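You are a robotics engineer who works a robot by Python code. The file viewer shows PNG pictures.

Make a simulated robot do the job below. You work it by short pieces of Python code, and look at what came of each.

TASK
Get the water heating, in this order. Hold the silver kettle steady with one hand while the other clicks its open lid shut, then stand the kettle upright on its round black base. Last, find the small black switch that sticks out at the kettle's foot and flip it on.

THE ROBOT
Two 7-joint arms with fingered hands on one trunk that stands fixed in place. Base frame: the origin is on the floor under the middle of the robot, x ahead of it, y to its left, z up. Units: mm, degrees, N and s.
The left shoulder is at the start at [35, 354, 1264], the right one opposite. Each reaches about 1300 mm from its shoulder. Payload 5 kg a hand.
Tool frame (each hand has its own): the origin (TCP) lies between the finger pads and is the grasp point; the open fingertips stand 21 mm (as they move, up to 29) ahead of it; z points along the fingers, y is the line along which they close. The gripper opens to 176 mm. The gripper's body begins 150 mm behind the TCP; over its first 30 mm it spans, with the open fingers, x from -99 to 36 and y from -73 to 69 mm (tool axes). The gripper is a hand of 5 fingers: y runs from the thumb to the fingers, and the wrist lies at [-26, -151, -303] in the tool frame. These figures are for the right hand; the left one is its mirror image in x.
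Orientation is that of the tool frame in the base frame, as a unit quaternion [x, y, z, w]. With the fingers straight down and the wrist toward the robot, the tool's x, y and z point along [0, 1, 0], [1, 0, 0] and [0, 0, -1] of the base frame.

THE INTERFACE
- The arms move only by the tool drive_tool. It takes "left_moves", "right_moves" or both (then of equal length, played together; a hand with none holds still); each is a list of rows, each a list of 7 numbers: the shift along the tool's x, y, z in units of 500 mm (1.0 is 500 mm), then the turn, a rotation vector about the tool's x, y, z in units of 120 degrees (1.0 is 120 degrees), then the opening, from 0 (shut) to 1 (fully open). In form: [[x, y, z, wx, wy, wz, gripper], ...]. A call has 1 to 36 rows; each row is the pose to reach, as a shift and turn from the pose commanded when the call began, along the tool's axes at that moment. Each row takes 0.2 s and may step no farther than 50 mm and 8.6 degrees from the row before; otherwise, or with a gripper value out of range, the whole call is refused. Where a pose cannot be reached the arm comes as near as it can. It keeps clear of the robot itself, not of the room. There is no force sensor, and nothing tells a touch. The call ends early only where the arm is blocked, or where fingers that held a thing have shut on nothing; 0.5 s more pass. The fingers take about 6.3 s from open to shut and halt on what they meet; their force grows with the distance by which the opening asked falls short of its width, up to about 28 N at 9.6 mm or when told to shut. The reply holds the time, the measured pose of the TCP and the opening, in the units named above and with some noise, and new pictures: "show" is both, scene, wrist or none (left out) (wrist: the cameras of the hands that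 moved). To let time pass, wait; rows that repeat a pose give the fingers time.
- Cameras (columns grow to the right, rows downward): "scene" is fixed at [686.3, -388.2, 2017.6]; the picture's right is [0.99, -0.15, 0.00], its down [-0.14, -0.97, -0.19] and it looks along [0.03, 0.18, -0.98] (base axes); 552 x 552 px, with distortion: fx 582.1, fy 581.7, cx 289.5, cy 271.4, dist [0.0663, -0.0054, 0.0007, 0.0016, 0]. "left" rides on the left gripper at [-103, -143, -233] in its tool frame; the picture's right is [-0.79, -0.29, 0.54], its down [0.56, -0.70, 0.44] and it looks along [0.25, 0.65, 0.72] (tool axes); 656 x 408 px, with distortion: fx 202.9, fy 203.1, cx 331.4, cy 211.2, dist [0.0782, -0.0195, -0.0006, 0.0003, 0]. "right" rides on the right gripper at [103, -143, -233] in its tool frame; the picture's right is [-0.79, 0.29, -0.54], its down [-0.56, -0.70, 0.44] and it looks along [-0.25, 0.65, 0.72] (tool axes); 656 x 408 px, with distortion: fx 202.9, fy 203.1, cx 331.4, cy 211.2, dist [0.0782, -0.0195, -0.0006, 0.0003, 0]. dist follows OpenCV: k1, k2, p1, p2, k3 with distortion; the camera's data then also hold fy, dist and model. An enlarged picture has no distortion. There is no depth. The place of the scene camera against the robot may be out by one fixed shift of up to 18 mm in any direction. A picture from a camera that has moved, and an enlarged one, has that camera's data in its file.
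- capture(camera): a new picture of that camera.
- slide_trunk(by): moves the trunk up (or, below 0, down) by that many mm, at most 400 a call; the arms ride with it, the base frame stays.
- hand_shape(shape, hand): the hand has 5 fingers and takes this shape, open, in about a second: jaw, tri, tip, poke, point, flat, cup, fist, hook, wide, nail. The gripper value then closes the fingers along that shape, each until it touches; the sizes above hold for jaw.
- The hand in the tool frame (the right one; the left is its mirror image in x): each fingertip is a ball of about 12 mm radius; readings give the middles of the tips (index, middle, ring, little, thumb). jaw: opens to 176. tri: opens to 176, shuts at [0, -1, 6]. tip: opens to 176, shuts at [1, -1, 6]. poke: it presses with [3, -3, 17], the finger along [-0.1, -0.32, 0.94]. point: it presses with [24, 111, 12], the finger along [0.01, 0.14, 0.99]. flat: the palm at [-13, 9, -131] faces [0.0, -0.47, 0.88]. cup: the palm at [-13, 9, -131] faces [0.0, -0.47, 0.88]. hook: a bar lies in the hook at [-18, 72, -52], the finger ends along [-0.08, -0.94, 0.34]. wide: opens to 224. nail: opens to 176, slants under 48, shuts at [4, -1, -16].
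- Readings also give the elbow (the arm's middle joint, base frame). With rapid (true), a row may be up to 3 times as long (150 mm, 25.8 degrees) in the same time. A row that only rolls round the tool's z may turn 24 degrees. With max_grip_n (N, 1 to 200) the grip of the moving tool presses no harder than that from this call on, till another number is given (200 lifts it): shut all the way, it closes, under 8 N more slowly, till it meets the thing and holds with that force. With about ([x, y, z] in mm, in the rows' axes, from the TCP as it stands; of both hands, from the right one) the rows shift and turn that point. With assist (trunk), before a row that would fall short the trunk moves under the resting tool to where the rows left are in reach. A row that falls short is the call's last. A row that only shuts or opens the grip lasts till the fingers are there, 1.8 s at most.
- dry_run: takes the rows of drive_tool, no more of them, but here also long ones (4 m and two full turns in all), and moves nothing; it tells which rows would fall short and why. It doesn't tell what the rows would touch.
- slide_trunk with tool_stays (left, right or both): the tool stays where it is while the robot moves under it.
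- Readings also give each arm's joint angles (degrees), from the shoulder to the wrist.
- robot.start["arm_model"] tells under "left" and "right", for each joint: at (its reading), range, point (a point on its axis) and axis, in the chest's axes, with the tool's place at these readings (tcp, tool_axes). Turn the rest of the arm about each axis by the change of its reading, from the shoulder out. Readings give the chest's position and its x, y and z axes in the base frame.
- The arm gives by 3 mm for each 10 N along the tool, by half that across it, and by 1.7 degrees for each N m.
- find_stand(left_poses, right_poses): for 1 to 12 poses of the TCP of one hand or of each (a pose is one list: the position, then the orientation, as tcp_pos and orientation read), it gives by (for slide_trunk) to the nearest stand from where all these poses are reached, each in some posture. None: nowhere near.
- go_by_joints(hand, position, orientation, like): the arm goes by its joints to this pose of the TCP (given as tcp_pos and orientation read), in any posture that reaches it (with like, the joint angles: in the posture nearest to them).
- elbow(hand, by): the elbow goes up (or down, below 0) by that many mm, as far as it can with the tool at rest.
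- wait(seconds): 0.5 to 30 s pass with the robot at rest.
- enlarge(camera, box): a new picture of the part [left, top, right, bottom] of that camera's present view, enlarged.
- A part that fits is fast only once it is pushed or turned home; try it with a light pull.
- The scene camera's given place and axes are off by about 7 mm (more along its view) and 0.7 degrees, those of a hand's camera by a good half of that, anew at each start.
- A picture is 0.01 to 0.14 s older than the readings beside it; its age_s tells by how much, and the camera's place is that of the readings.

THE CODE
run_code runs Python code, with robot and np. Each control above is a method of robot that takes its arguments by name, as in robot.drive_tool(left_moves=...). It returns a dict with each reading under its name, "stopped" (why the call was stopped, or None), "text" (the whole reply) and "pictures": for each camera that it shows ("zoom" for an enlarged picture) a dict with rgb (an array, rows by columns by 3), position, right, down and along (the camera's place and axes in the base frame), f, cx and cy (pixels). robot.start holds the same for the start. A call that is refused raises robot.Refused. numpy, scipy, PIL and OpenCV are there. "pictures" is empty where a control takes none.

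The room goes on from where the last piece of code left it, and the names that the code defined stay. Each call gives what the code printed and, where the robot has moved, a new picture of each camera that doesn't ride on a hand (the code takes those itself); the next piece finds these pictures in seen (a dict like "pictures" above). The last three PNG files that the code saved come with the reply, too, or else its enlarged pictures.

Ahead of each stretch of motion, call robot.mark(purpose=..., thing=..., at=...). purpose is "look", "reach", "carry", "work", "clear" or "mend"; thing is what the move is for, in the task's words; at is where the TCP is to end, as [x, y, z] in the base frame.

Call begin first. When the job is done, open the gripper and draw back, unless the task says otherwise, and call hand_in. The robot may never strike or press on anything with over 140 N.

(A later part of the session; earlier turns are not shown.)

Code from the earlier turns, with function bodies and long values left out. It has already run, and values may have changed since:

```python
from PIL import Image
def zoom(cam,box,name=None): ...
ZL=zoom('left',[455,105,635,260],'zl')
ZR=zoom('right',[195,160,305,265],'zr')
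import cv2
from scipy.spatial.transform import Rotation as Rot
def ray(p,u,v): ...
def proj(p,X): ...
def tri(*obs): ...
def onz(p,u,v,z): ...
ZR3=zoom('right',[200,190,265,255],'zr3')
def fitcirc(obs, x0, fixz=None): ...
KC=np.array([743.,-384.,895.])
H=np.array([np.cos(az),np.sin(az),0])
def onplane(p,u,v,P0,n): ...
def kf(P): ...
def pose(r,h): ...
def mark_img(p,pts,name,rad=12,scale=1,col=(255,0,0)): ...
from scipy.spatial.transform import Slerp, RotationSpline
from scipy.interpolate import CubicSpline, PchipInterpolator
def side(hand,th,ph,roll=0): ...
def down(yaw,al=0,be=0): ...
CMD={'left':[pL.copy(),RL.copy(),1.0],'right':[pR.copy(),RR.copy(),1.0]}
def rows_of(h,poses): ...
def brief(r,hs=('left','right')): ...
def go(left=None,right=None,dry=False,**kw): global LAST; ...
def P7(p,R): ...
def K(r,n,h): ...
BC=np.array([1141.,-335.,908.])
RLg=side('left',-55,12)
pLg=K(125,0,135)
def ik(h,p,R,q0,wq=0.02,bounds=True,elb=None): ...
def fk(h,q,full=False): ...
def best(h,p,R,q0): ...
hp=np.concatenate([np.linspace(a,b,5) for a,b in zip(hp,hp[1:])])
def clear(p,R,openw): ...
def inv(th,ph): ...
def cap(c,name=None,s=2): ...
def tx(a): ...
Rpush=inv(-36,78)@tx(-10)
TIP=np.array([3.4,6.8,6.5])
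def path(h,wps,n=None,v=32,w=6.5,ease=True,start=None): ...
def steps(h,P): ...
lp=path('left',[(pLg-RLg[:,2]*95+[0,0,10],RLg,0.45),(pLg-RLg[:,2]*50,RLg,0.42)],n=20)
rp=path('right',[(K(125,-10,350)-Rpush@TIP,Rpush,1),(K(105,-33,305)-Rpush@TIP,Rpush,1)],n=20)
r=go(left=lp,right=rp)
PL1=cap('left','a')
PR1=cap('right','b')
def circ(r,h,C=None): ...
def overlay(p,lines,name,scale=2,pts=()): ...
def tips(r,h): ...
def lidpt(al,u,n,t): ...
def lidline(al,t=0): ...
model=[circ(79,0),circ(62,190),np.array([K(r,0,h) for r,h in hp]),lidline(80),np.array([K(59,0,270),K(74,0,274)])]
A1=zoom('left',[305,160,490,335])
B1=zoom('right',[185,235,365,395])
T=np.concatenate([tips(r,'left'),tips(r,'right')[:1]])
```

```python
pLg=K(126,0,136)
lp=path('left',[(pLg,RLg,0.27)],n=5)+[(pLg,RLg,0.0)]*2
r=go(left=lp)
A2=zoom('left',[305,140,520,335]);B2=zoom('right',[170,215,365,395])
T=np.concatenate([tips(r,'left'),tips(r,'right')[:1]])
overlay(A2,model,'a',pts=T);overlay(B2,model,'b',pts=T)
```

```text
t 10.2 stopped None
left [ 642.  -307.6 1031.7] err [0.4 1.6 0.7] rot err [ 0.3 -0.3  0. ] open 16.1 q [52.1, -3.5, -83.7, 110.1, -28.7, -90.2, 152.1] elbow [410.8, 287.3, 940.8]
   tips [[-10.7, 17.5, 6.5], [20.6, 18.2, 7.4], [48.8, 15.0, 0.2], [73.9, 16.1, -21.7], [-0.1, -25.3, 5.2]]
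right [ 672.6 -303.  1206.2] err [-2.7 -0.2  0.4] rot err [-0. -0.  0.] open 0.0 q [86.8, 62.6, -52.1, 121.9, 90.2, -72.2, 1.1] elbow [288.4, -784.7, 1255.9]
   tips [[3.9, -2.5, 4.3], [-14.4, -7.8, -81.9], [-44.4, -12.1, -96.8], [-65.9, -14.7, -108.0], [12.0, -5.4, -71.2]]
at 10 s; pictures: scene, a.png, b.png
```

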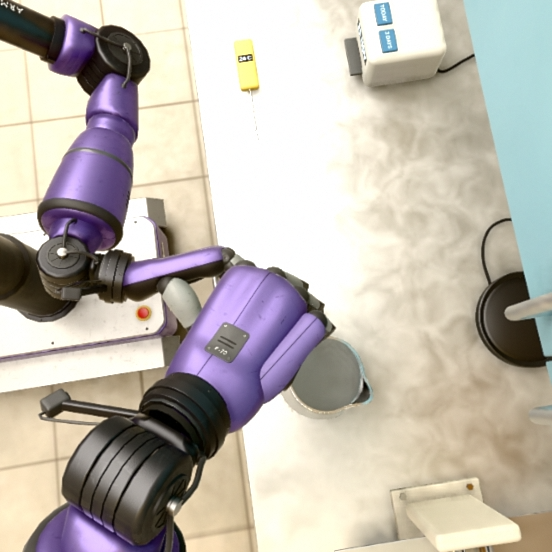

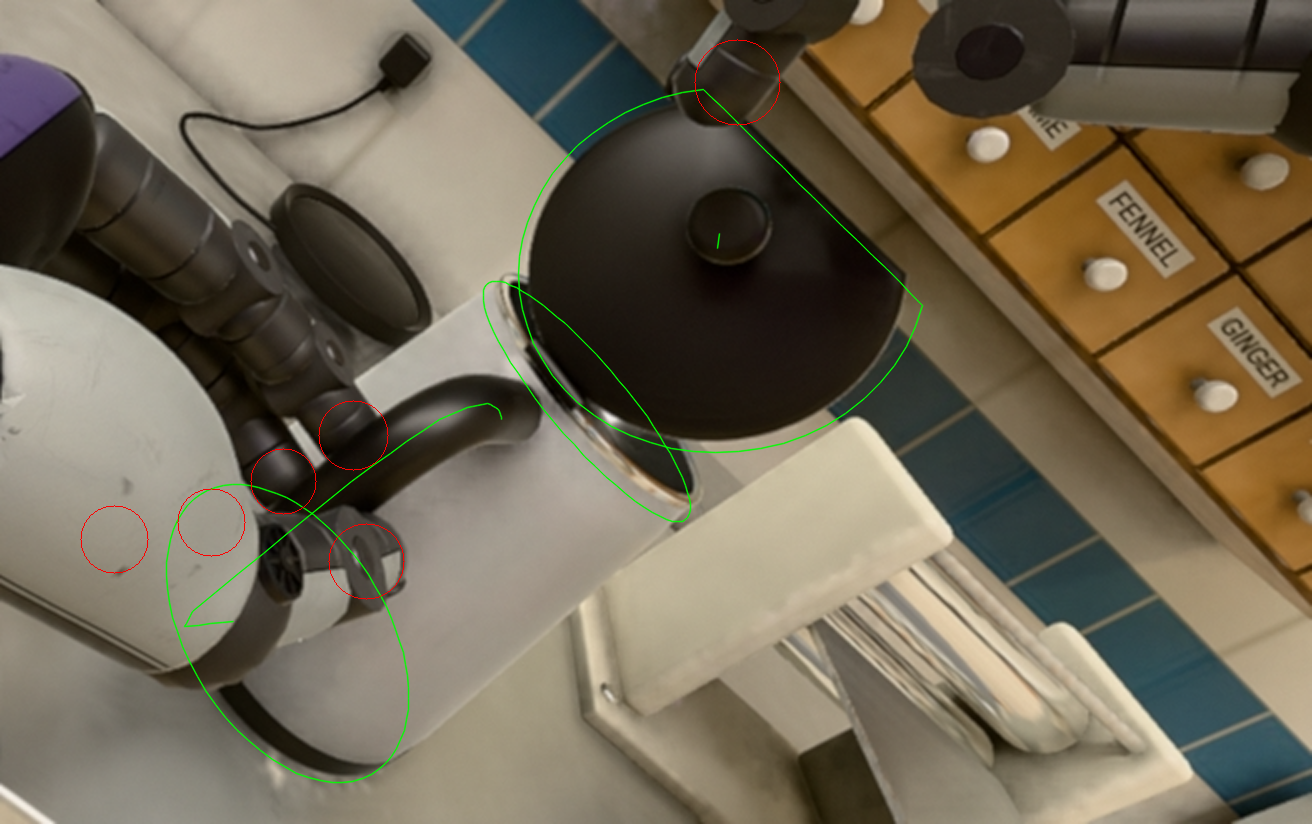

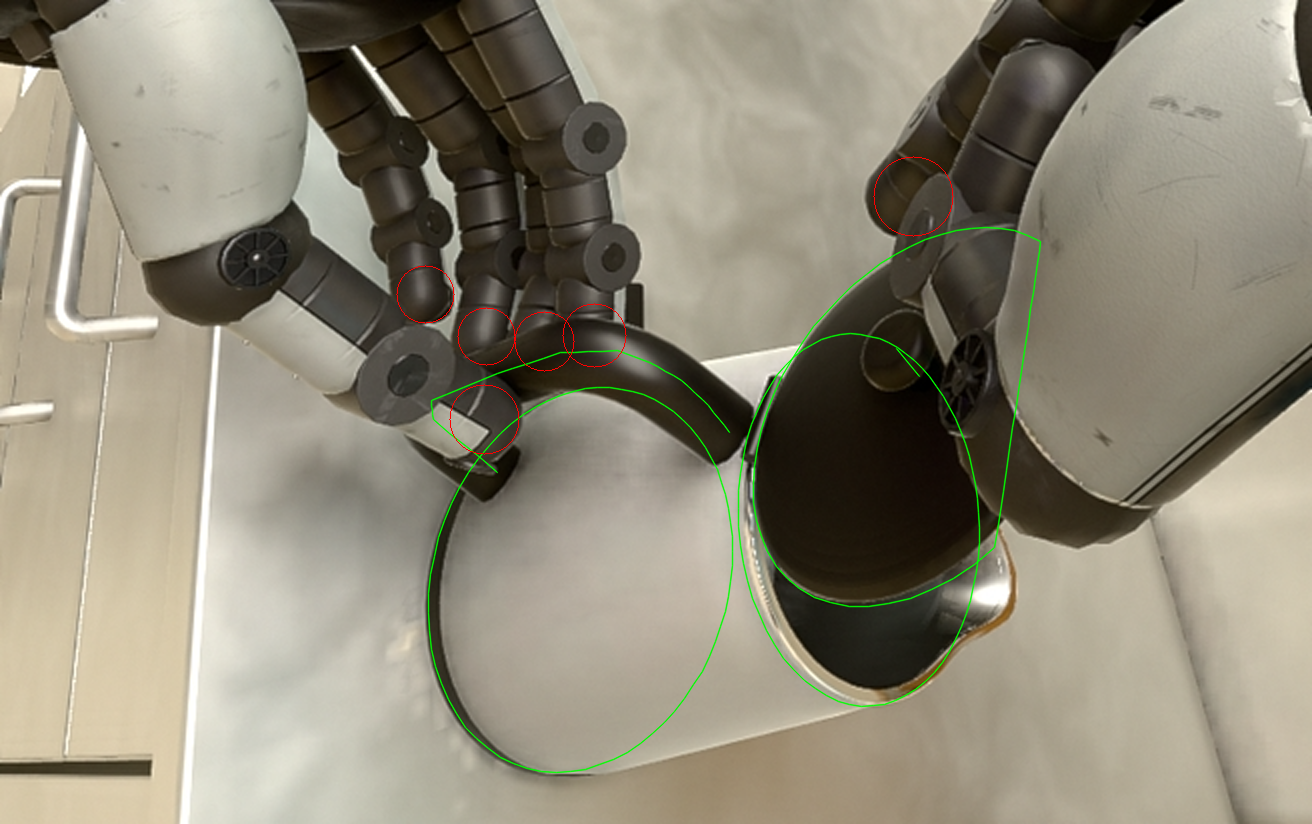

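```python
p,R=pose(r,'right')
t=tri((A1,550,47),(B1,458,80));print(t,R.T@(t[0]-p))
t2=tri((PL1,1168/2,377/2),(PR1,672/2,592/2));print(t2,R.T@(t2[0]-p))
TIP=np.array([3.9,0,5])
IP=R.T@(t[0]-p)-[14,0,0]
print('IP rel tip (r,n,h)',kf(KC+Rpush@(IP-TIP)), 'no tilt',kf(KC+inv(-36,78)@(IP-TIP)))
print('knob',kf(tri((A1,420,116),(B1,447,146))[0]))
print('lid corner',[kf(x) if i==0 else x for i,x in enumerate(tri((A1,507,143),(ZR,401,183),(ZL,486,54)))])
print('hinge',[kf(x) if i==0 else x for i,x in enumerate(tri((A1,316,172),(B1,376,160),(ZR3,386,101)))])
```

```text
(array([ 626.4, -323.3, 1237.3]), array([1., 1.])) [ 18.5 -36.8 -42.7]
(array([ 590.4, -358.5, 1271.7]), array([1., 1.])) [ 19.6 -79.5 -86.2]
IP rel tip (r,n,h) [ 8.7 44.5 39.6] no tilt [10.2 36.8 46.6]
knob [ 74.3   1.5 277.2]
lid corner [array([ 48.2,  41.8, 301.1]), array([2. , 4.3, 2.9])]
hinge [array([ 66.6, -12.8, 200.5]), array([0.2, 0.9, 1.1])]
at 10 s; pictures: none, as the robot has not moved
```

```python
def tp(al,u=84,n=-33,t=18): return lidpt(al,u,n,t)-Rpush@TIP+[2,0,0]
robot.mark(purpose='work',thing='open lid of the kettle',at=list(map(float,tp(0))))
rp=path('right',[(tp(a),Rpush,1) for a in (94,80,65,50,35,20,10,0)],v=13)
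print(steps('right',rp))
r=go(right=rp)
A3=zoom('left',[345,160,480,300]);B3=zoom('right',[170,215,365,395])
T=tips(r,'right')[:1];print(kf(T[0]))
overlay(A3,[],'a',pts=T);overlay(B3,[],'b',pts=T)
```

```text
(16, np.float64(12.093940522847594), np.float64(9.772849462457887e-15))
t 13.9 stopped None
left [ 642.  -307.5 1031.7] err [0.4 1.7 0.7] rot err [ 0.2 -0.3 -0.1] open 15.6 q [52.1, -3.4, -83.8, 110.1, -28.7, -90.1, 152.1] elbow [412.0, 286.5, 939.8]
   tips [[-11.1, 16.9, 7.2], [20.6, 18.2, 7.4], [48.8, 15.0, 0.2], [73.9, 16.1, -21.7], [-0.1, -25.3, 5.2]]
right [ 778.5 -369.1 1121.2] err [-3.1  2.   3.6] rot err [0.2 0.  0.2] open 0.0 q [78.5, 62.5, -54.3, 109.0, 89.3, -64.6, -15.1] elbow [287.0, -780.5, 1215.4]
   tips [[3.9, -2.5, 4.3], [-14.4, -7.8, -81.9], [-44.4, -12.1, -96.8], [-65.9, -14.7, -108.0], [12.0, -5.4, -71.2]]
[-16.9 -31.3 220.8]
at 14 s; pictures: scene, a.png, b.png
```

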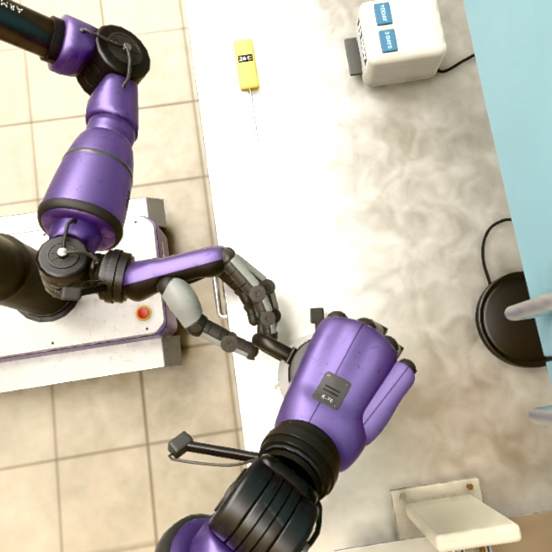

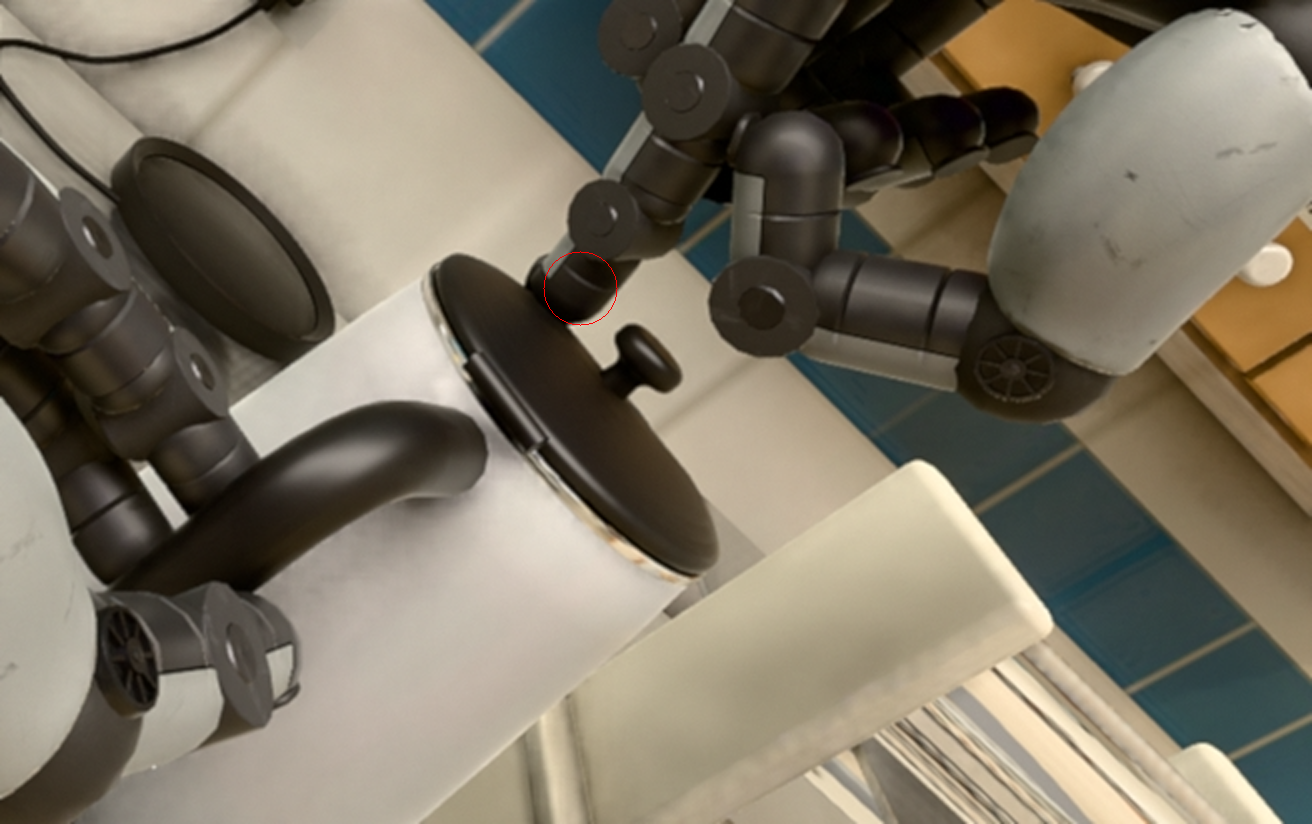

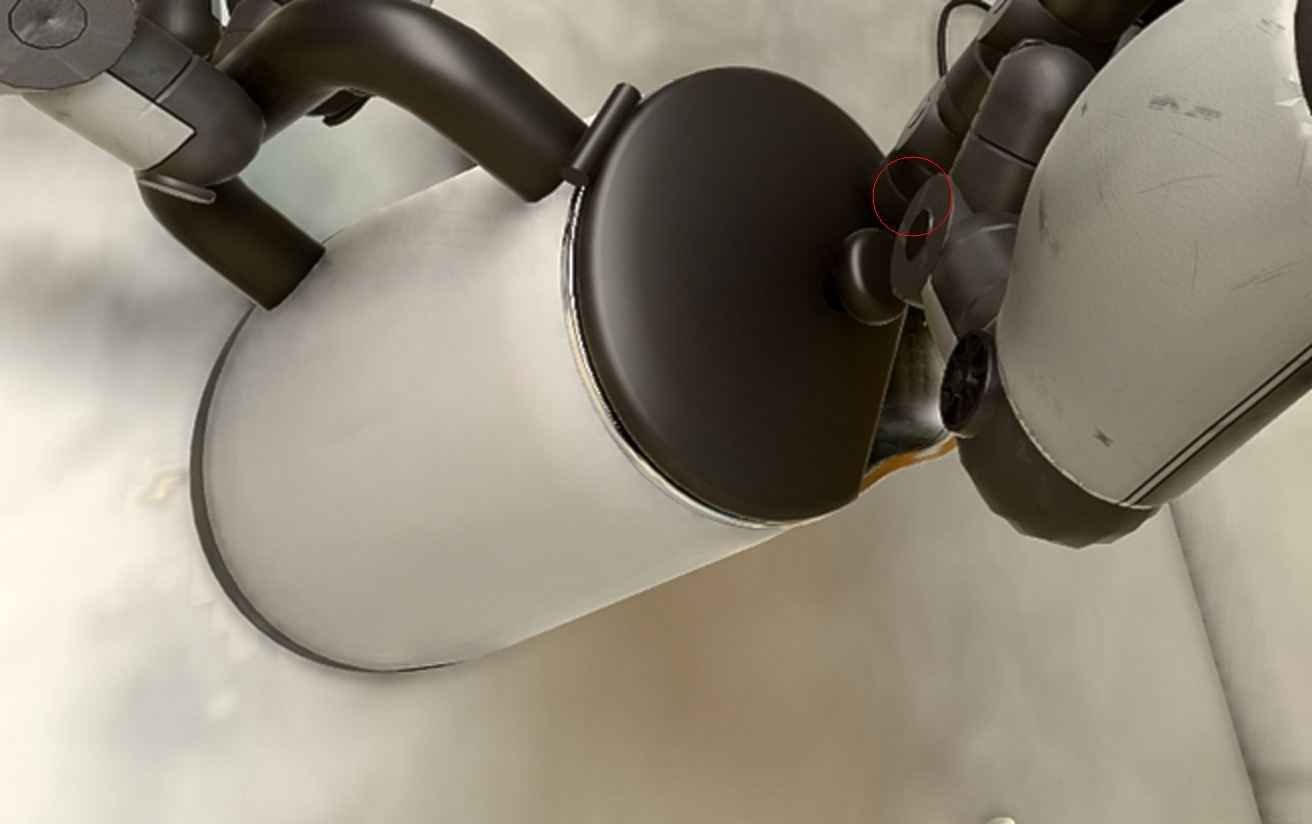

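```python
BOX=[385,190,445,265]
C0=zoom('left',BOX)
p0=CMD['right'][0].copy()
r=go(right=[(p0-[0,0,2.5],Rpush,1),(p0-[0,0,5],Rpush,1)])
C1=zoom('left',BOX)
Image.fromarray(np.vstack([C0['rgb'],C1['rgb']])).resize((1312,1648),Image.LANCZOS).save('a.png')
print(kf(tips(r,'right')[0]))
```

```text
t 14.6 stopped None
left [ 642.  -307.4 1031.7] err [0.4 1.8 0.7] rot err [ 0.2 -0.3 -0.1] open 15.6 q [52.1, -3.4, -83.8, 110.0, -28.8, -90.1, 152.2] elbow [412.0, 286.5, 939.8]
   tips [[-10.4, 17.6, 7.0], [20.6, 18.2, 7.4], [48.8, 15.0, 0.2], [73.9, 16.1, -21.7], [-0.1, -25.3, 5.2]]
right [ 779.  -369.  1121.7] err [-2.6  2.1  9.1] rot err [ 0.4 -0.2  0.1] open 0.0 q [78.4, 62.6, -54.2, 108.9, 89.3, -64.3, -15.2] elbow [287.8, -784.3, 1217.1]
   tips [[4.9, 1.5, 5.7], [-14.4, -7.8, -81.9], [-44.4, -12.1, -96.8], [-65.9, -14.7, -108.0], [12.0, -5.4, -71.2]]
[-16.4 -35.9 220.5]
at 15 s; pictures: scene, a.png
```

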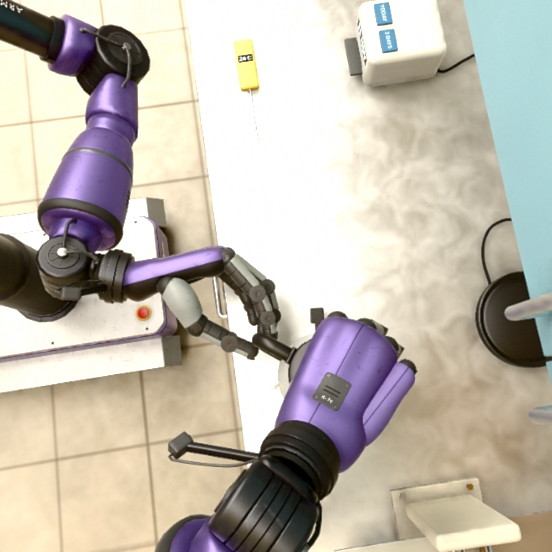

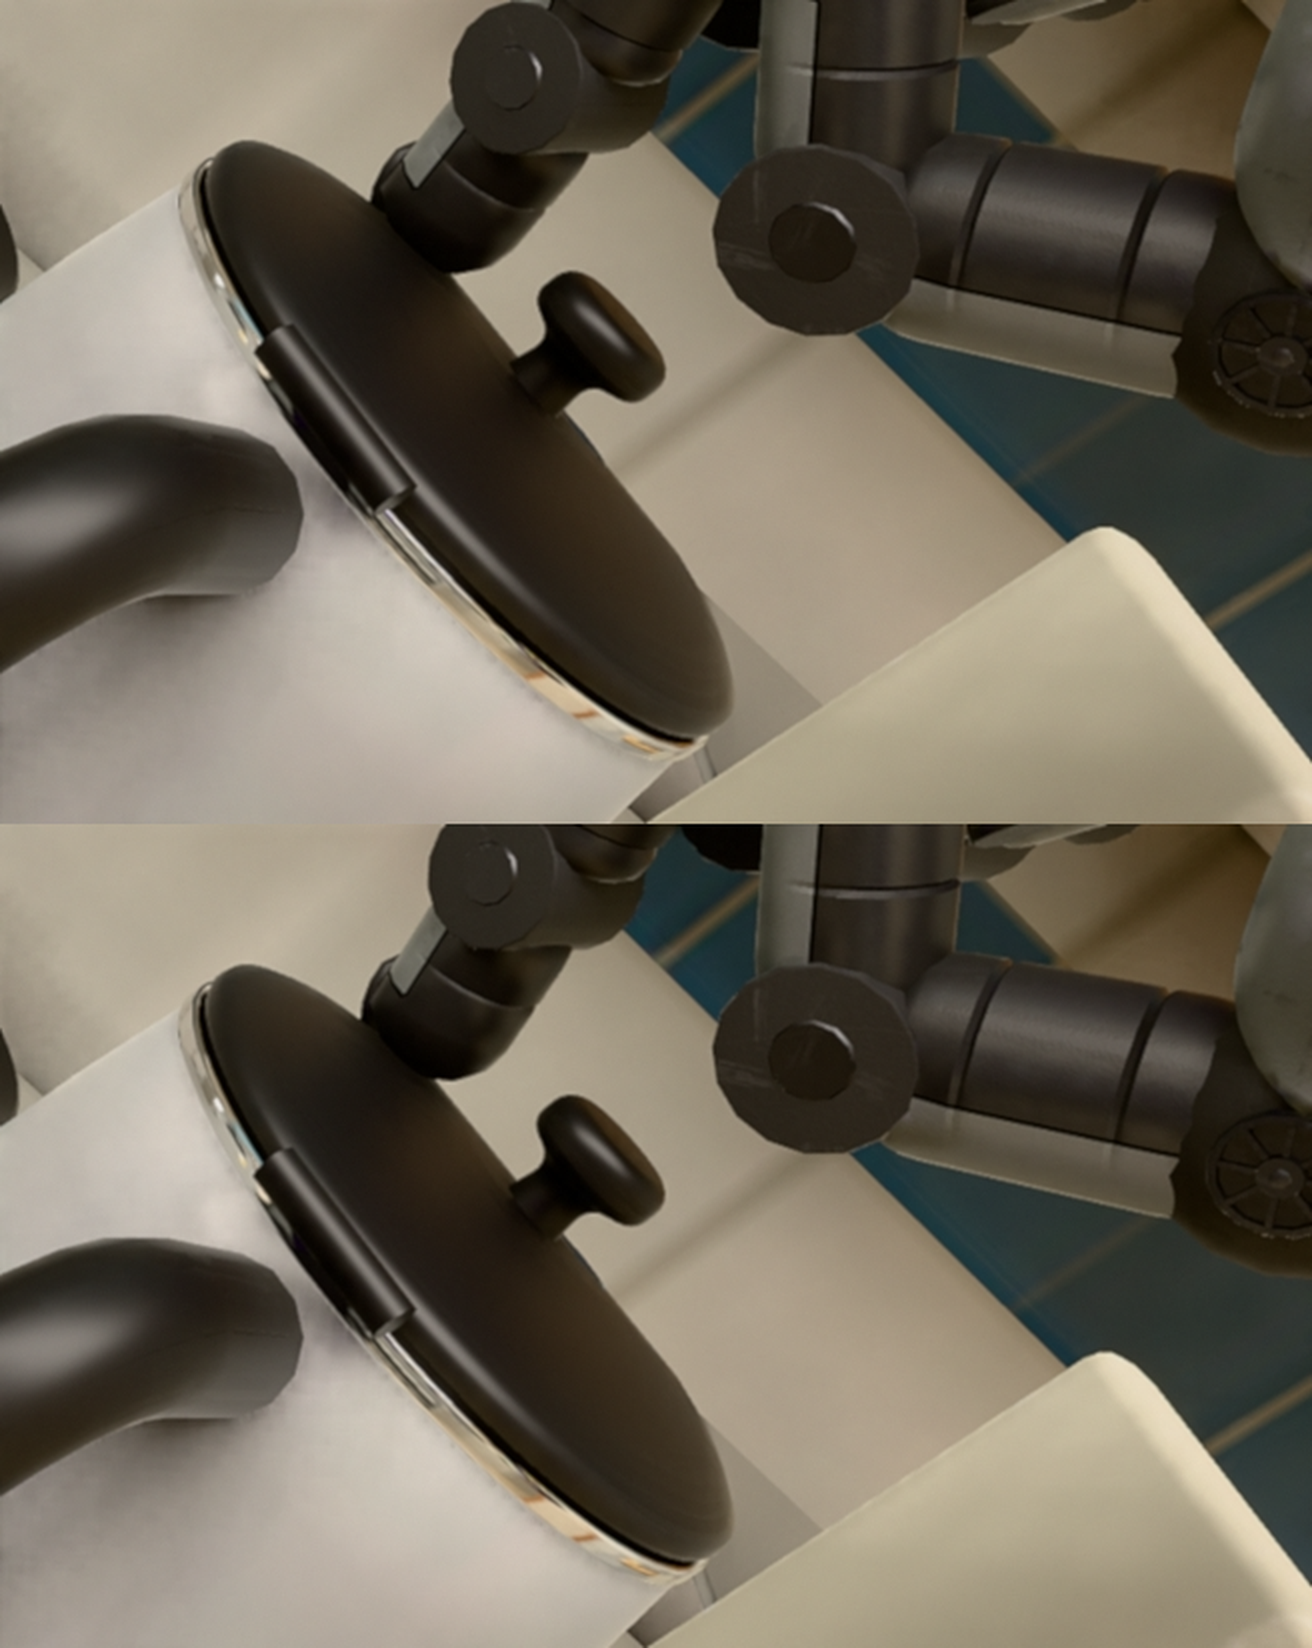

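```python
pu=K(45,0,280)
robot.mark(purpose='clear',thing='lid of the kettle',at=list(map(float,pu)))
rp=path('right',[(CMD['right'][0]+[0,0,45]+8*H,Rpush,1),(pu,inv(-34,52),1)],v=20,w=5)
print(steps('right',rp));go(right=rp,dry=True)
r=go(right=rp)
C2=zoom('left',BOX)
Image.fromarray(np.vstack([C1['rgb'],C2['rgb']])).resize((1312,1648),Image.LANCZOS).save('a.png')
PR4=cap('right','b')
```

```text
(10, np.float64(19.143159414593182), np.float64(4.798070222991017))
every row is in reach
right fingertips at the last pose, as now bent (base frame): [[705.0, -355.0, 1170.0], [668.0, -340.0, 1251.0], [676.0, -352.0, 1280.0], [684.0, -360.0, 1303.0], [657.0, -331.0, 1227.0]]
t 16.9 stopped None
left [ 642.  -307.5 1031.7] err [0.4 1.7 0.7] rot err [ 0.2 -0.3 -0.1] open 15.6 q [52.2, -3.5, -83.6, 110.2, -28.6, -90.2, 152.0] elbow [409.9, 289.0, 938.1]
   tips [[-11.1, 16.9, 7.1], [19.3, 18.5, 7.6], [48.8, 15.0, 0.2], [73.9, 16.1, -21.7], [-0.1, -25.3, 5.2]]
right [ 703.3 -356.5 1179.2] err [-3.5  0.8  4.2] rot err [-0.1 -0.7 -0. ] open 0.0 q [88.3, 62.2, -58.2, 131.9, 65.2, -79.3, -1.3] elbow [297.0, -781.9, 1258.7]
   tips [[3.9, 0.3, 5.4], [-14.4, -7.8, -81.9], [-44.4, -12.1, -96.8], [-65.9, -14.7, -108.0], [12.0, -5.4, -71.2]]
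at 17 s; pictures: scene, a.png, b.png
```

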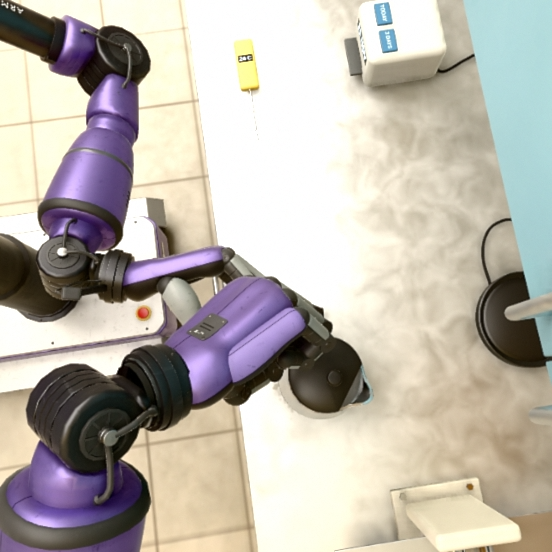

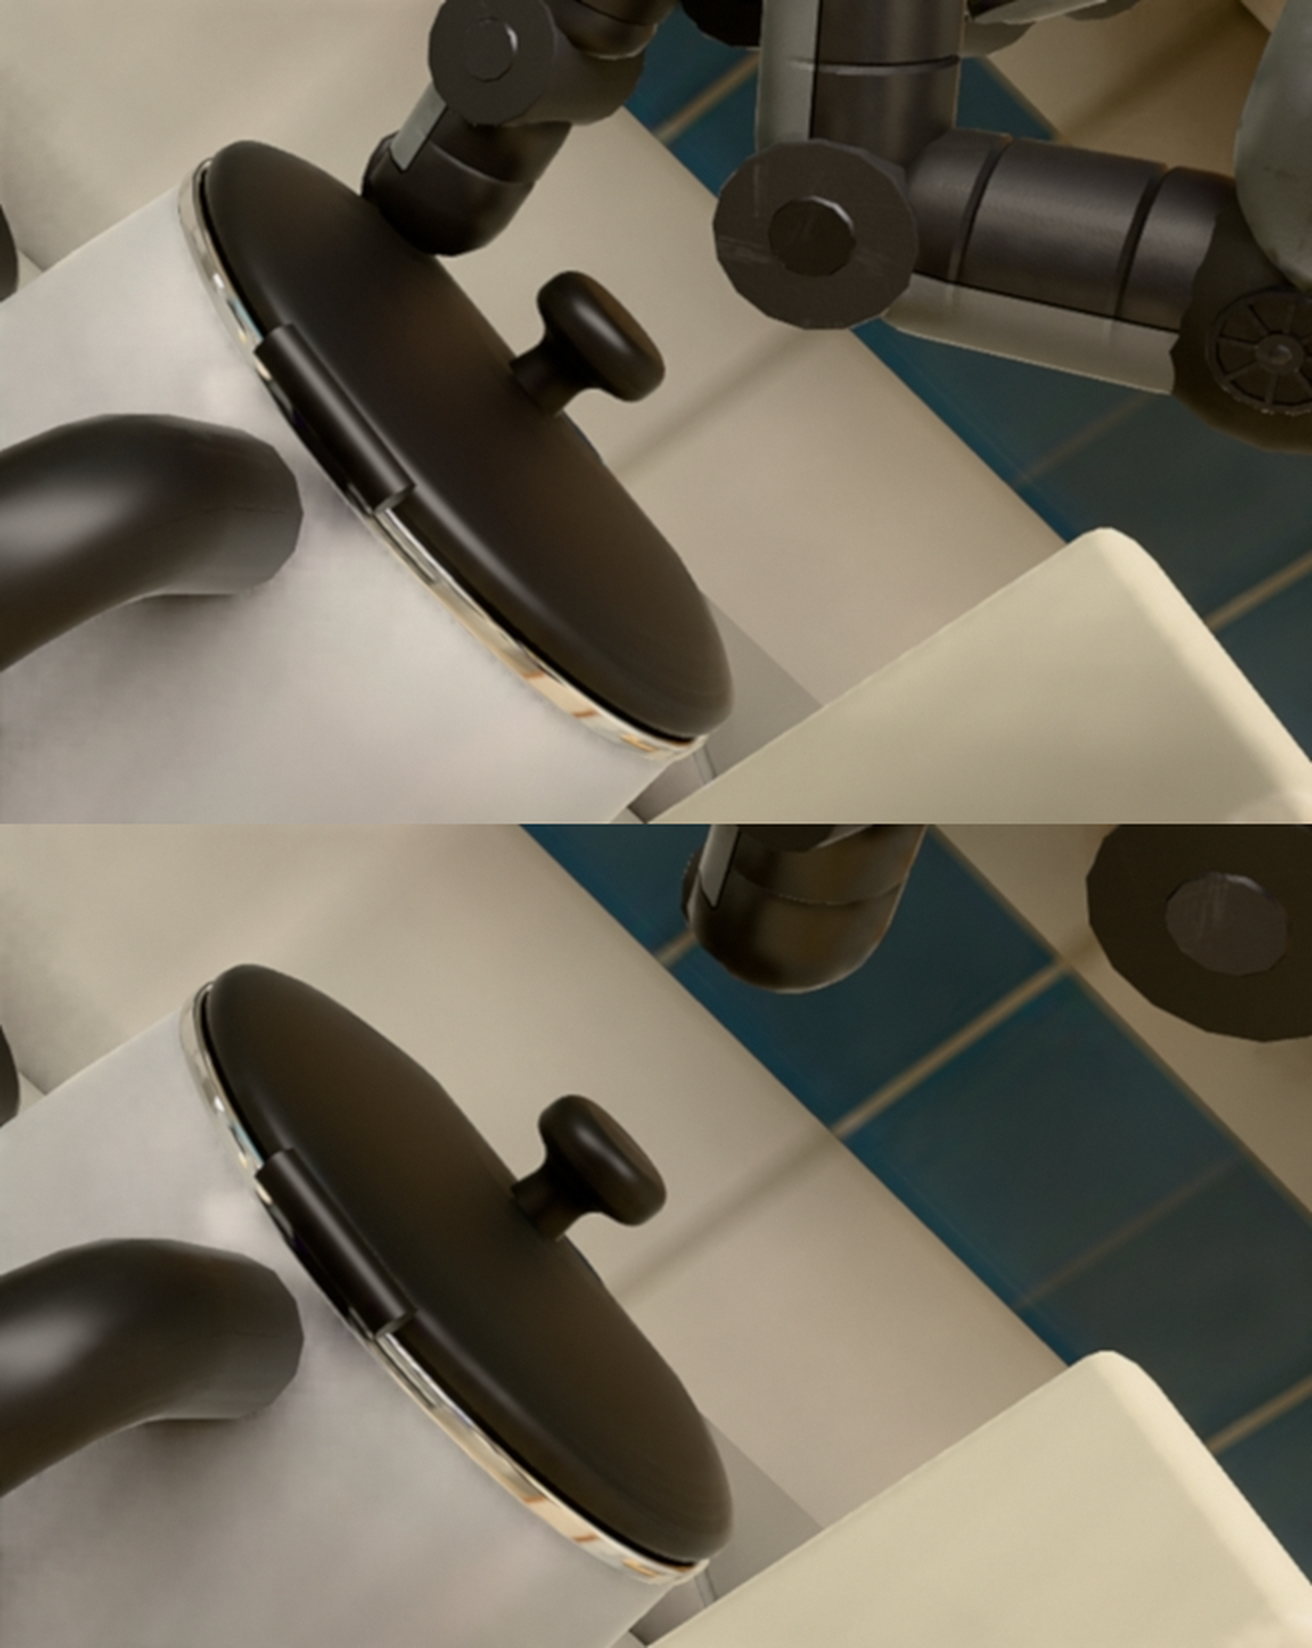

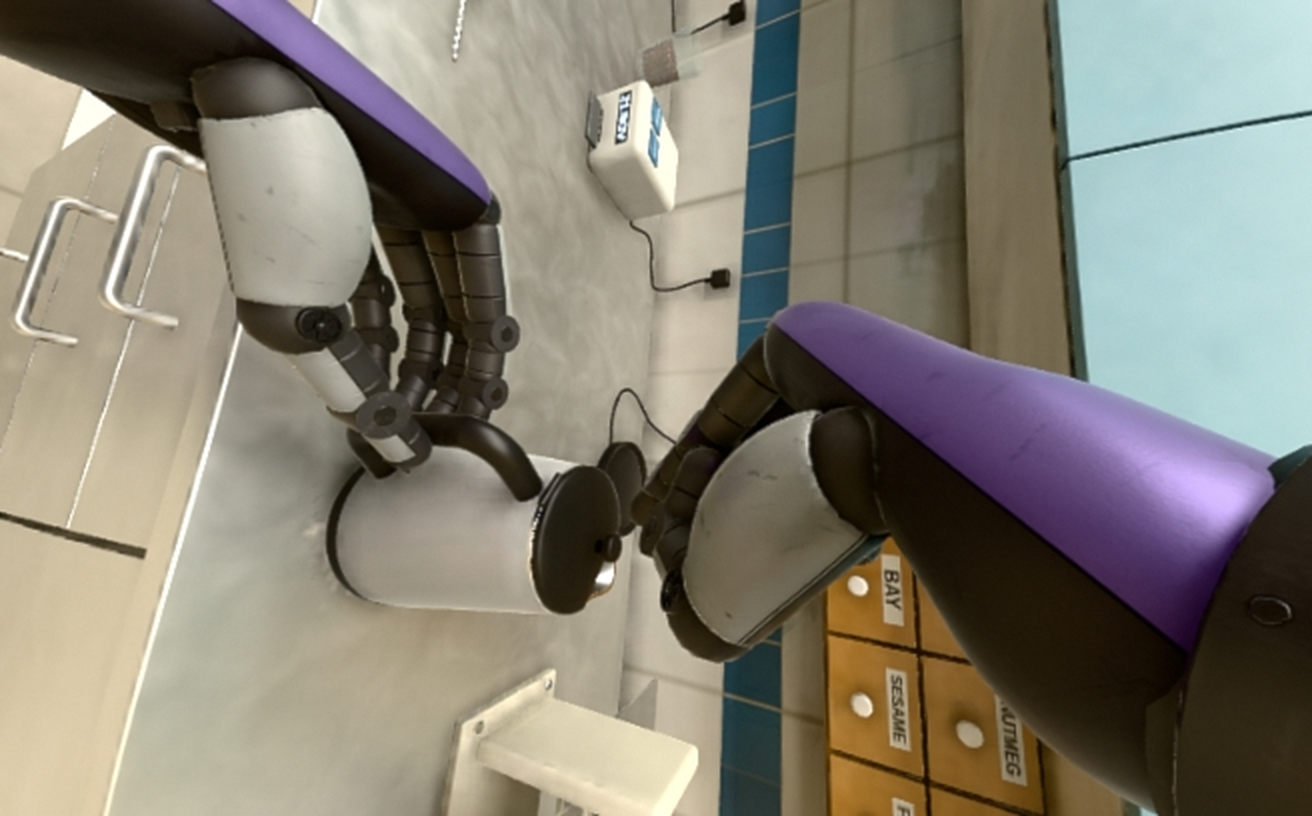

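```python
D1=zoom('right',[255,228,320,312]);overlay(D1,[],'a')
D2=zoom('right',[150,195,330,320]);overlay(D2,[circ(78.5,3),circ(61,194),circ(79,7,BC),circ(88,16,BC)],'b')
overlay(A3,[circ(79,7,BC),circ(88,16,BC),circ(89,-10,BC)],'c')
```

```text
at 17 s; pictures: a.png, b.png, c.png
```

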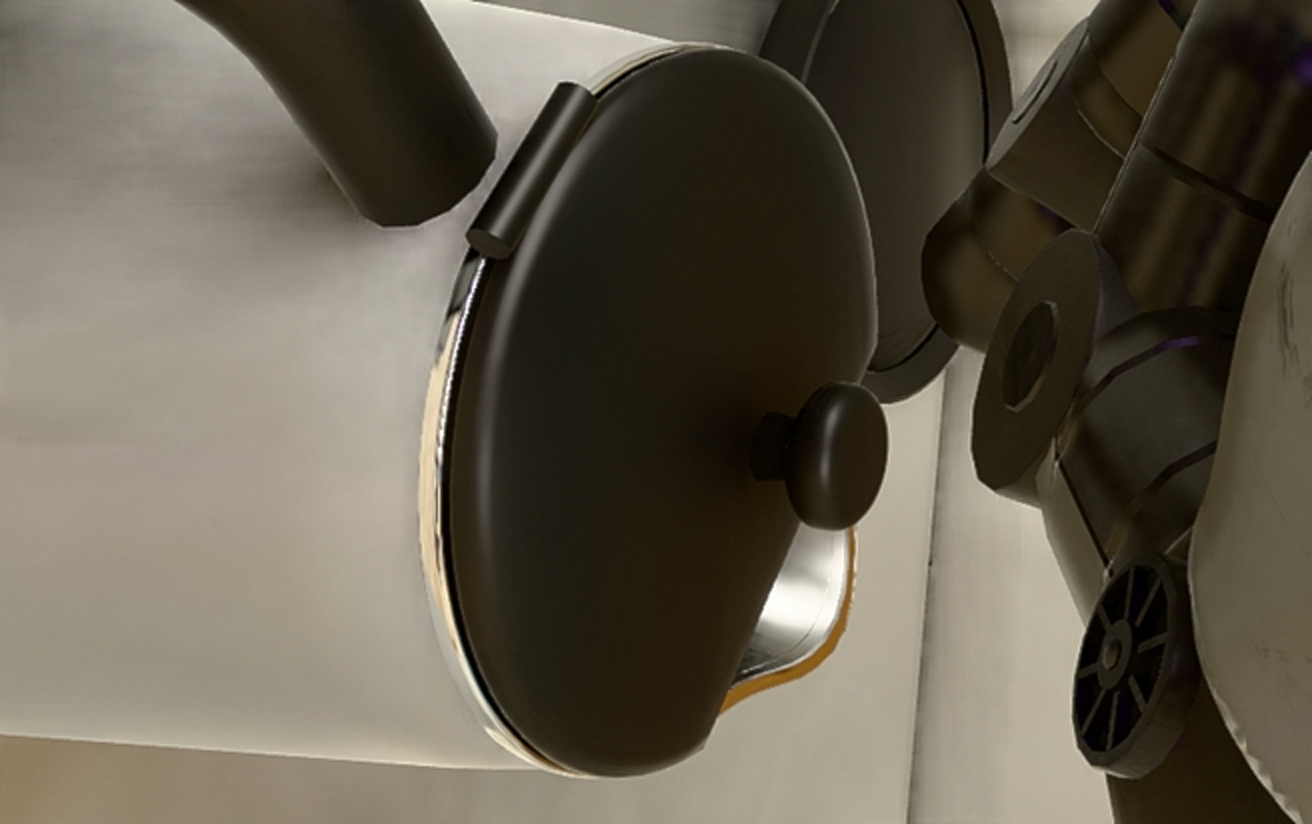

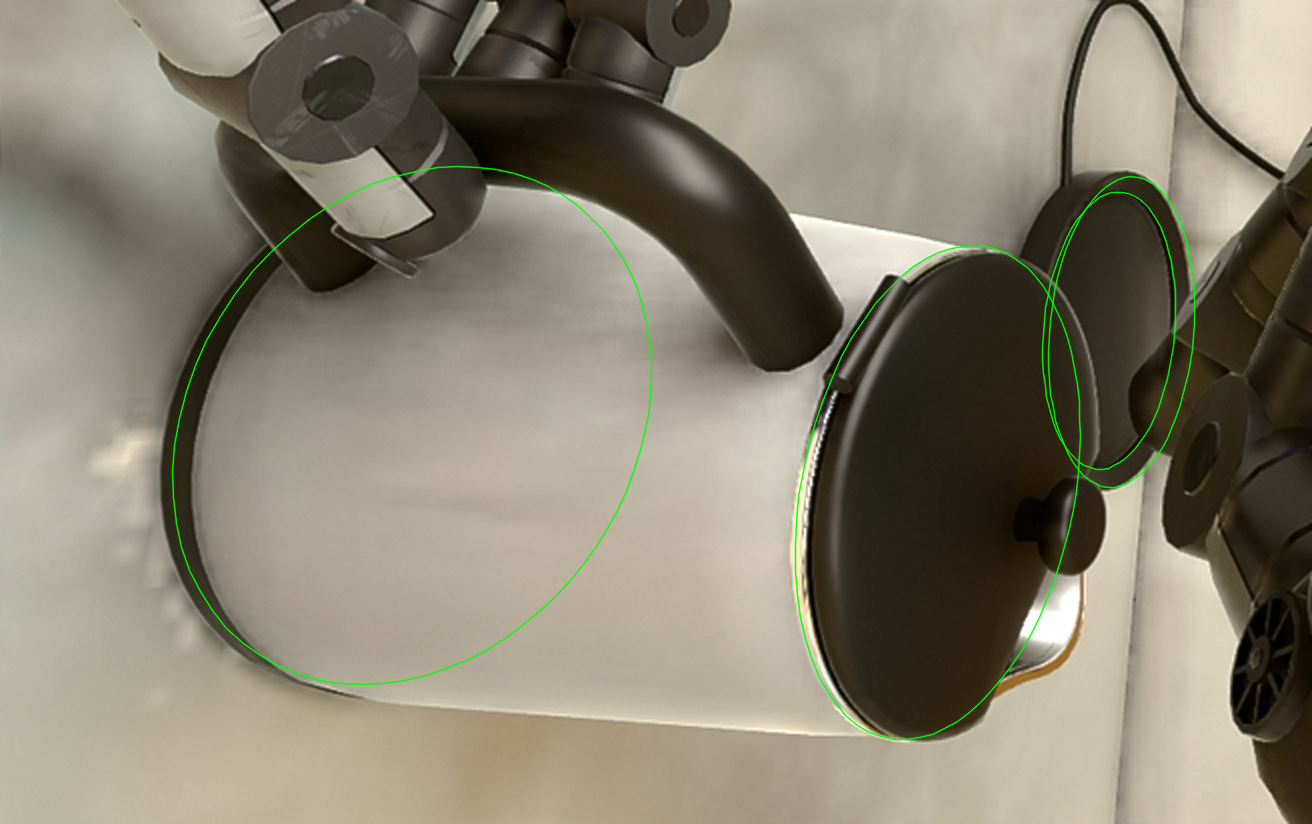

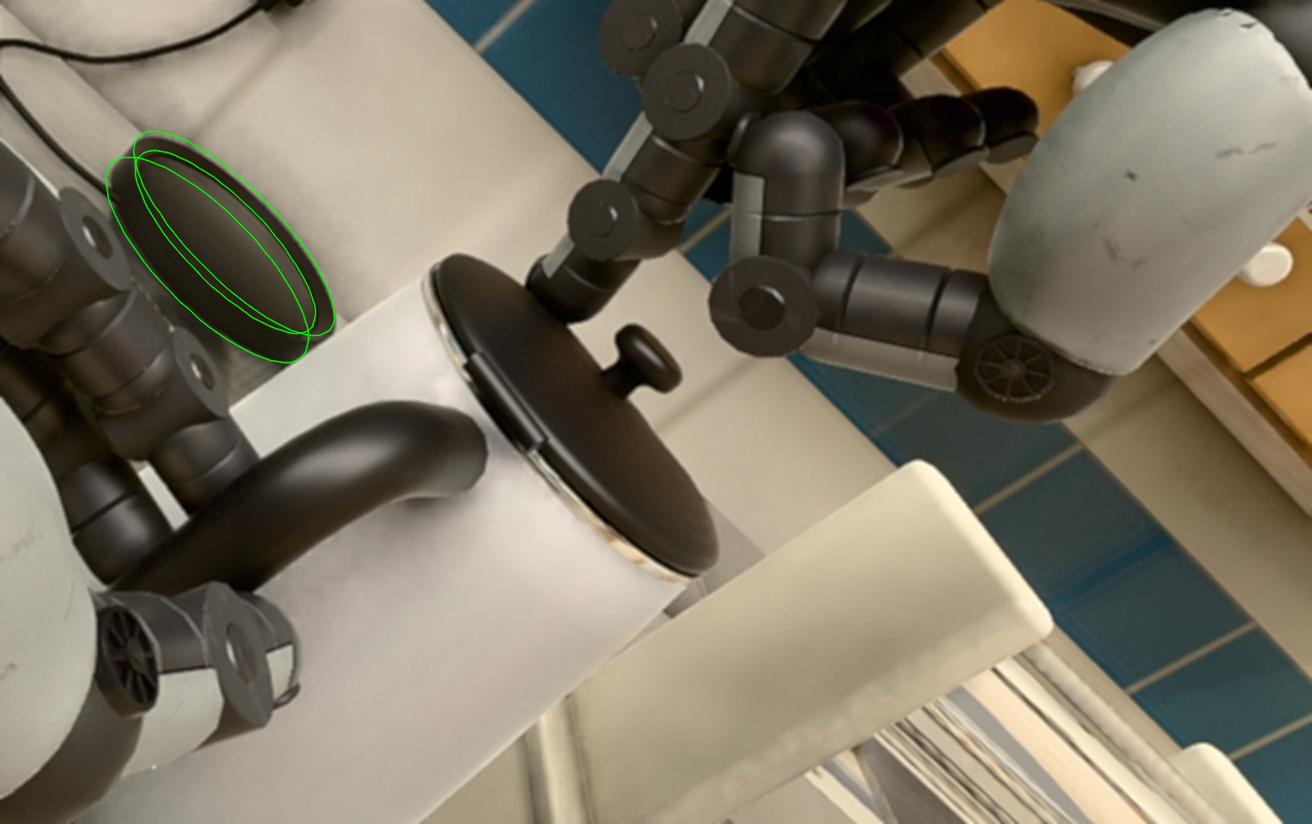

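```python
pG=K(7,0,150);RG=inv(-34.5,35)
robot.mark(purpose='reach',thing='silver kettle',at=list(map(float,pG)))
r1=robot.hand_shape(shape='jaw',hand='right');brief(r1)
def sync(r,h): 
    p,R=pose(r,h);CMD[h][0]=p;CMD[h][1]=R
sync(r1,'right')
RLw=down(-35,25);pLw=np.array([860,-50,1060.])
lp=path('left',[(pLg-RLg[:,2]*55,RLg,0.4),(np.array([650,-140,1065.]),Slerp([0,1],Rot.from_matrix([RLg,RLw]))(0.3).as_matrix(),0.4),(pLw,RLw,0.4)],n=19)
rp=[tuple(CMD['right'])]*7+path('right',[(pG,RG,1)],n=12)
lp=[(pLg,RLg,0.3)]+lp;rp=[tuple(CMD['right'])]+rp
print(steps('left',lp),steps('right',rp))
d=go(left=lp,right=rp,dry=True)
for (a,Ra,_),(b,Rb,_) in list(zip(lp,rp))[::2]:
    print(a,a+Ra@[-103,-143,-233],b,b+Rb@[103,-143,-233],b+Rb@[-20,115,-70])
```

```text
t 17.8 stopped None
left [ 642.  -307.5 1031.7] err [0.4 1.7 0.7] rot err [ 0.3 -0.3  0. ] open 15.6 q [52.2, -3.5, -83.6, 110.2, -28.6, -90.2, 152.0] elbow [409.9, 289.0, 938.1]
   tips [[-11.1, 16.9, 7.1], [19.3, 18.5, 7.6], [48.8, 15.0, 0.2], [73.9, 16.1, -21.7], [-0.1, -25.3, 5.2]]
right [ 703.7 -356.  1178.7] err [-3.1  1.3  3.7] rot err [ 0.  -0.2  0.2] open 168.8 q [88.4, 62.1, -58.2, 131.5, 65.9, -79.3, -1.8] elbow [299.0, -783.0, 1258.5]
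   tips [[7.8, 93.6, 8.5], [-18.6, 97.8, 7.3], [-48.1, 86.8, 2.2], [-74.7, 89.1, -28.2], [1.6, -97.4, 4.9]]
(20, np.float64(30.383994335153307), np.float64(6.175856601876391)) (20, np.float64(13.518875392224388), np.float64(1.6288316881181324))
every row is in reach
left fingertips at the last pose, as now bent (base frame): [[868.0, -67.0, 1062.0], [886.0, -43.0, 1063.0], [898.0, -16.0, 1068.0], [906.0, 10.0, 1088.0], [843.0, -36.0, 1047.0]]
right fingertips at the last pose, as now bent (base frame): [[793.0, -299.0, 1032.0], [808.0, -308.0, 1055.0], [813.0, -320.0, 1082.0], [805.0, -315.0, 1120.0], [683.0, -465.0, 1041.0]]
[ 641.6 -309.2 1031. ] [ 406.  -222.1 1180.2] [ 703.7 -356.  1178.7] [ 437.1 -349.9 1298. ] [ 744.7 -245.2 1246.4]
[ 615.6 -280.7 1038.8] [ 380.  -193.5 1188. ] [ 703.7 -356.  1178.7] [ 437.1 -349.9 1298. ] [ 744.7 -245.2 1246.4]
[ 616.5 -222.6 1051.6] [ 381.3 -137.3 1202.3] [ 703.7 -356.  1178.7] [ 437.1 -349.9 1298. ] [ 744.7 -245.2 1246.4]
[ 633.  -171.3 1061.4] [ 398.   -91.2 1215.4] [ 703.7 -356.  1178.7] [ 437.1 -349.9 1298. ] [ 744.7 -245.2 1246.4]
[ 653.5 -135.9 1065. ] [ 418.2  -61.6 1221.4] [ 705.2 -357.  1172.9] [ 437.3 -350.  1289.3] [ 745.5 -245.8 1240.2]
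[ 681.4 -108.9 1064.9] [ 445.1  -40.7 1222.6] [ 711.2 -361.3 1149. ] [ 438.6 -350.3 1253.4] [ 748.9 -248.2 1214.6]
[ 716.2  -85.4 1064.6] [ 478.2  -23.3 1222.4] [ 717.7 -365.9 1123.2] [ 440.5 -351.1 1214.3] [ 752.7 -250.8 1186.8]
[ 757.4  -66.8 1063.9] [ 517.3  -10.6 1220.4] [ 724.2 -370.5 1097.3] [ 443.1 -352.3 1174.9] [ 756.5 -253.5 1158.8]
[ 805.   -54.5 1062.4] [ 562.2   -3.6 1216.6] [ 730.7 -375.1 1071.5] [ 446.4 -354.  1135.2] [ 760.5 -256.2 1130.6]
[ 850.2  -50.1 1060.5] [ 604.8   -3.  1211.9] [ 736.2 -379.  1049.5] [ 449.7 -355.7 1101.3] [ 764.  -258.6 1106.5]
at 18 s; pictures: scene
```

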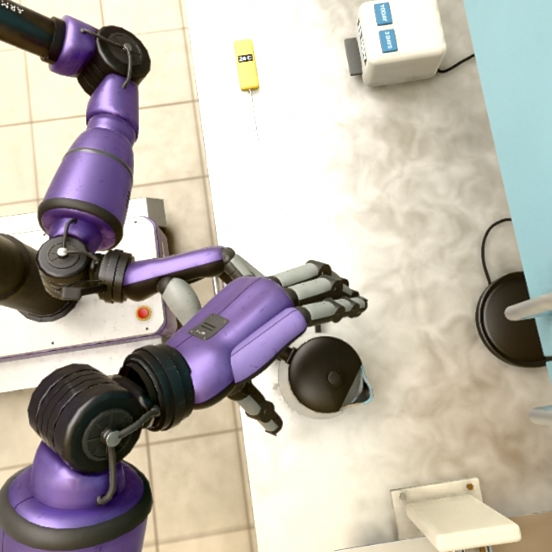

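```python
r=go(left=lp,right=rp)
PL5=cap('left');
u=proj(PL5,K(40,0,150))[0];print(u)
A5=zoom('left',[max(0,int(u[0]-100)),int(u[1]-90),min(656,int(u[0]+100)),int(u[1]+90)]);B5=zoom('right',[190,120,460,370])
T=tips(r,'right');print([kf(t) for t in T])
m=[circ(79,0),circ(61,194)]
overlay(A5,m,'a',pts=T);overlay(B5,m,'b',pts=T)
```

```text
t 23.6 stopped None
left [ 860.9  -46.3 1061.6] err [0.9 3.7 1.6] rot err [ 0.1 -0.2  0.2] open 67.5 q [100.7, 28.6, -97.4, 104.5, 39.5, -44.5, 67.4] elbow [486.2, 558.6, 1320.0]
   tips [[-10.8, 47.4, 7.1], [19.8, 48.2, 7.2], [48.0, 48.7, 0.6], [74.5, 52.1, -21.3], [0.7, -48.3, 4.9]]
right [ 737.  -379.1 1043. ] err [-0.4  0.7 -2. ] rot err [ 0.1  0.2 -0. ] open 168.7 q [71.8, 65.3, -69.3, 138.6, 26.8, -69.9, 3.3] elbow [262.1, -792.0, 1193.3]
   tips [[10.9, 98.7, 6.1], [-19.2, 100.2, 7.5], [-47.8, 101.0, 0.4], [-75.5, 98.2, -32.3], [-0.3, -101.9, 2.7]]
[573.8  86.8]
Traceback (most recent call last):
  File "code22", line 4, in <module>
    A5=zoom('left',[max(0,int(u[0]-100)),int(u[1]-90),min(656,int(u[0]+100)),int(u[1]+90)]);B5=zoom('right',[190,120,460,370])
  File "code2", line 2, in zoom
    z=robot.enlarge(camera=cam,box=box)['pictures']['zoom']
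      ~~~~~~~~~~~~~^^^^^^^^^^^^^^^^^^^^
Refused: -3 is not a number from 0 to 408
at 25 s; pictures: scene
```

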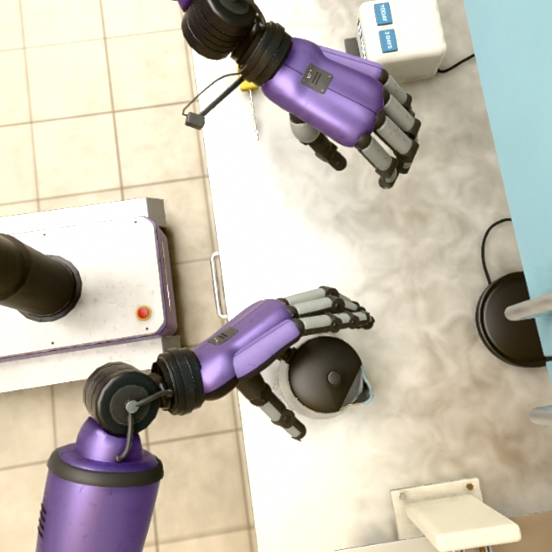

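```python
def zat(cam,X,hw,hh=None):
    p=cap(cam);u,v=proj(p,X)[0];hh=hh or hw;Hh,W=p['rgb'].shape[:2]
    return zoom(cam,[int(max(0,u-hw)),int(max(0,v-hh)),int(min(W,u+hw)),int(min(Hh,v+hh))])
A5=zat('left',K(40,0,150),100,90);B5=zoom('right',[190,120,460,370]);S5=zat('scene',K(20,0,150),90)
T=tips(r,'right');print([kf(t) for t in T])
m=[circ(79,0),circ(61,194)]
overlay(A5,m,'a',pts=T);overlay(B5,m,'b',pts=T);overlay(S5,m,'c',pts=T)
```

```text
[array([ 12.3, -99. , 135.4]), array([  -6.1, -101.1,  159.2]), array([ -16.8, -102.3,  186.7]), array([ -6.2, -99.2, 228.2]), array([  2. , 101.4, 146.8])]
at 28 s; pictures: a.png, b.png, c.png
```

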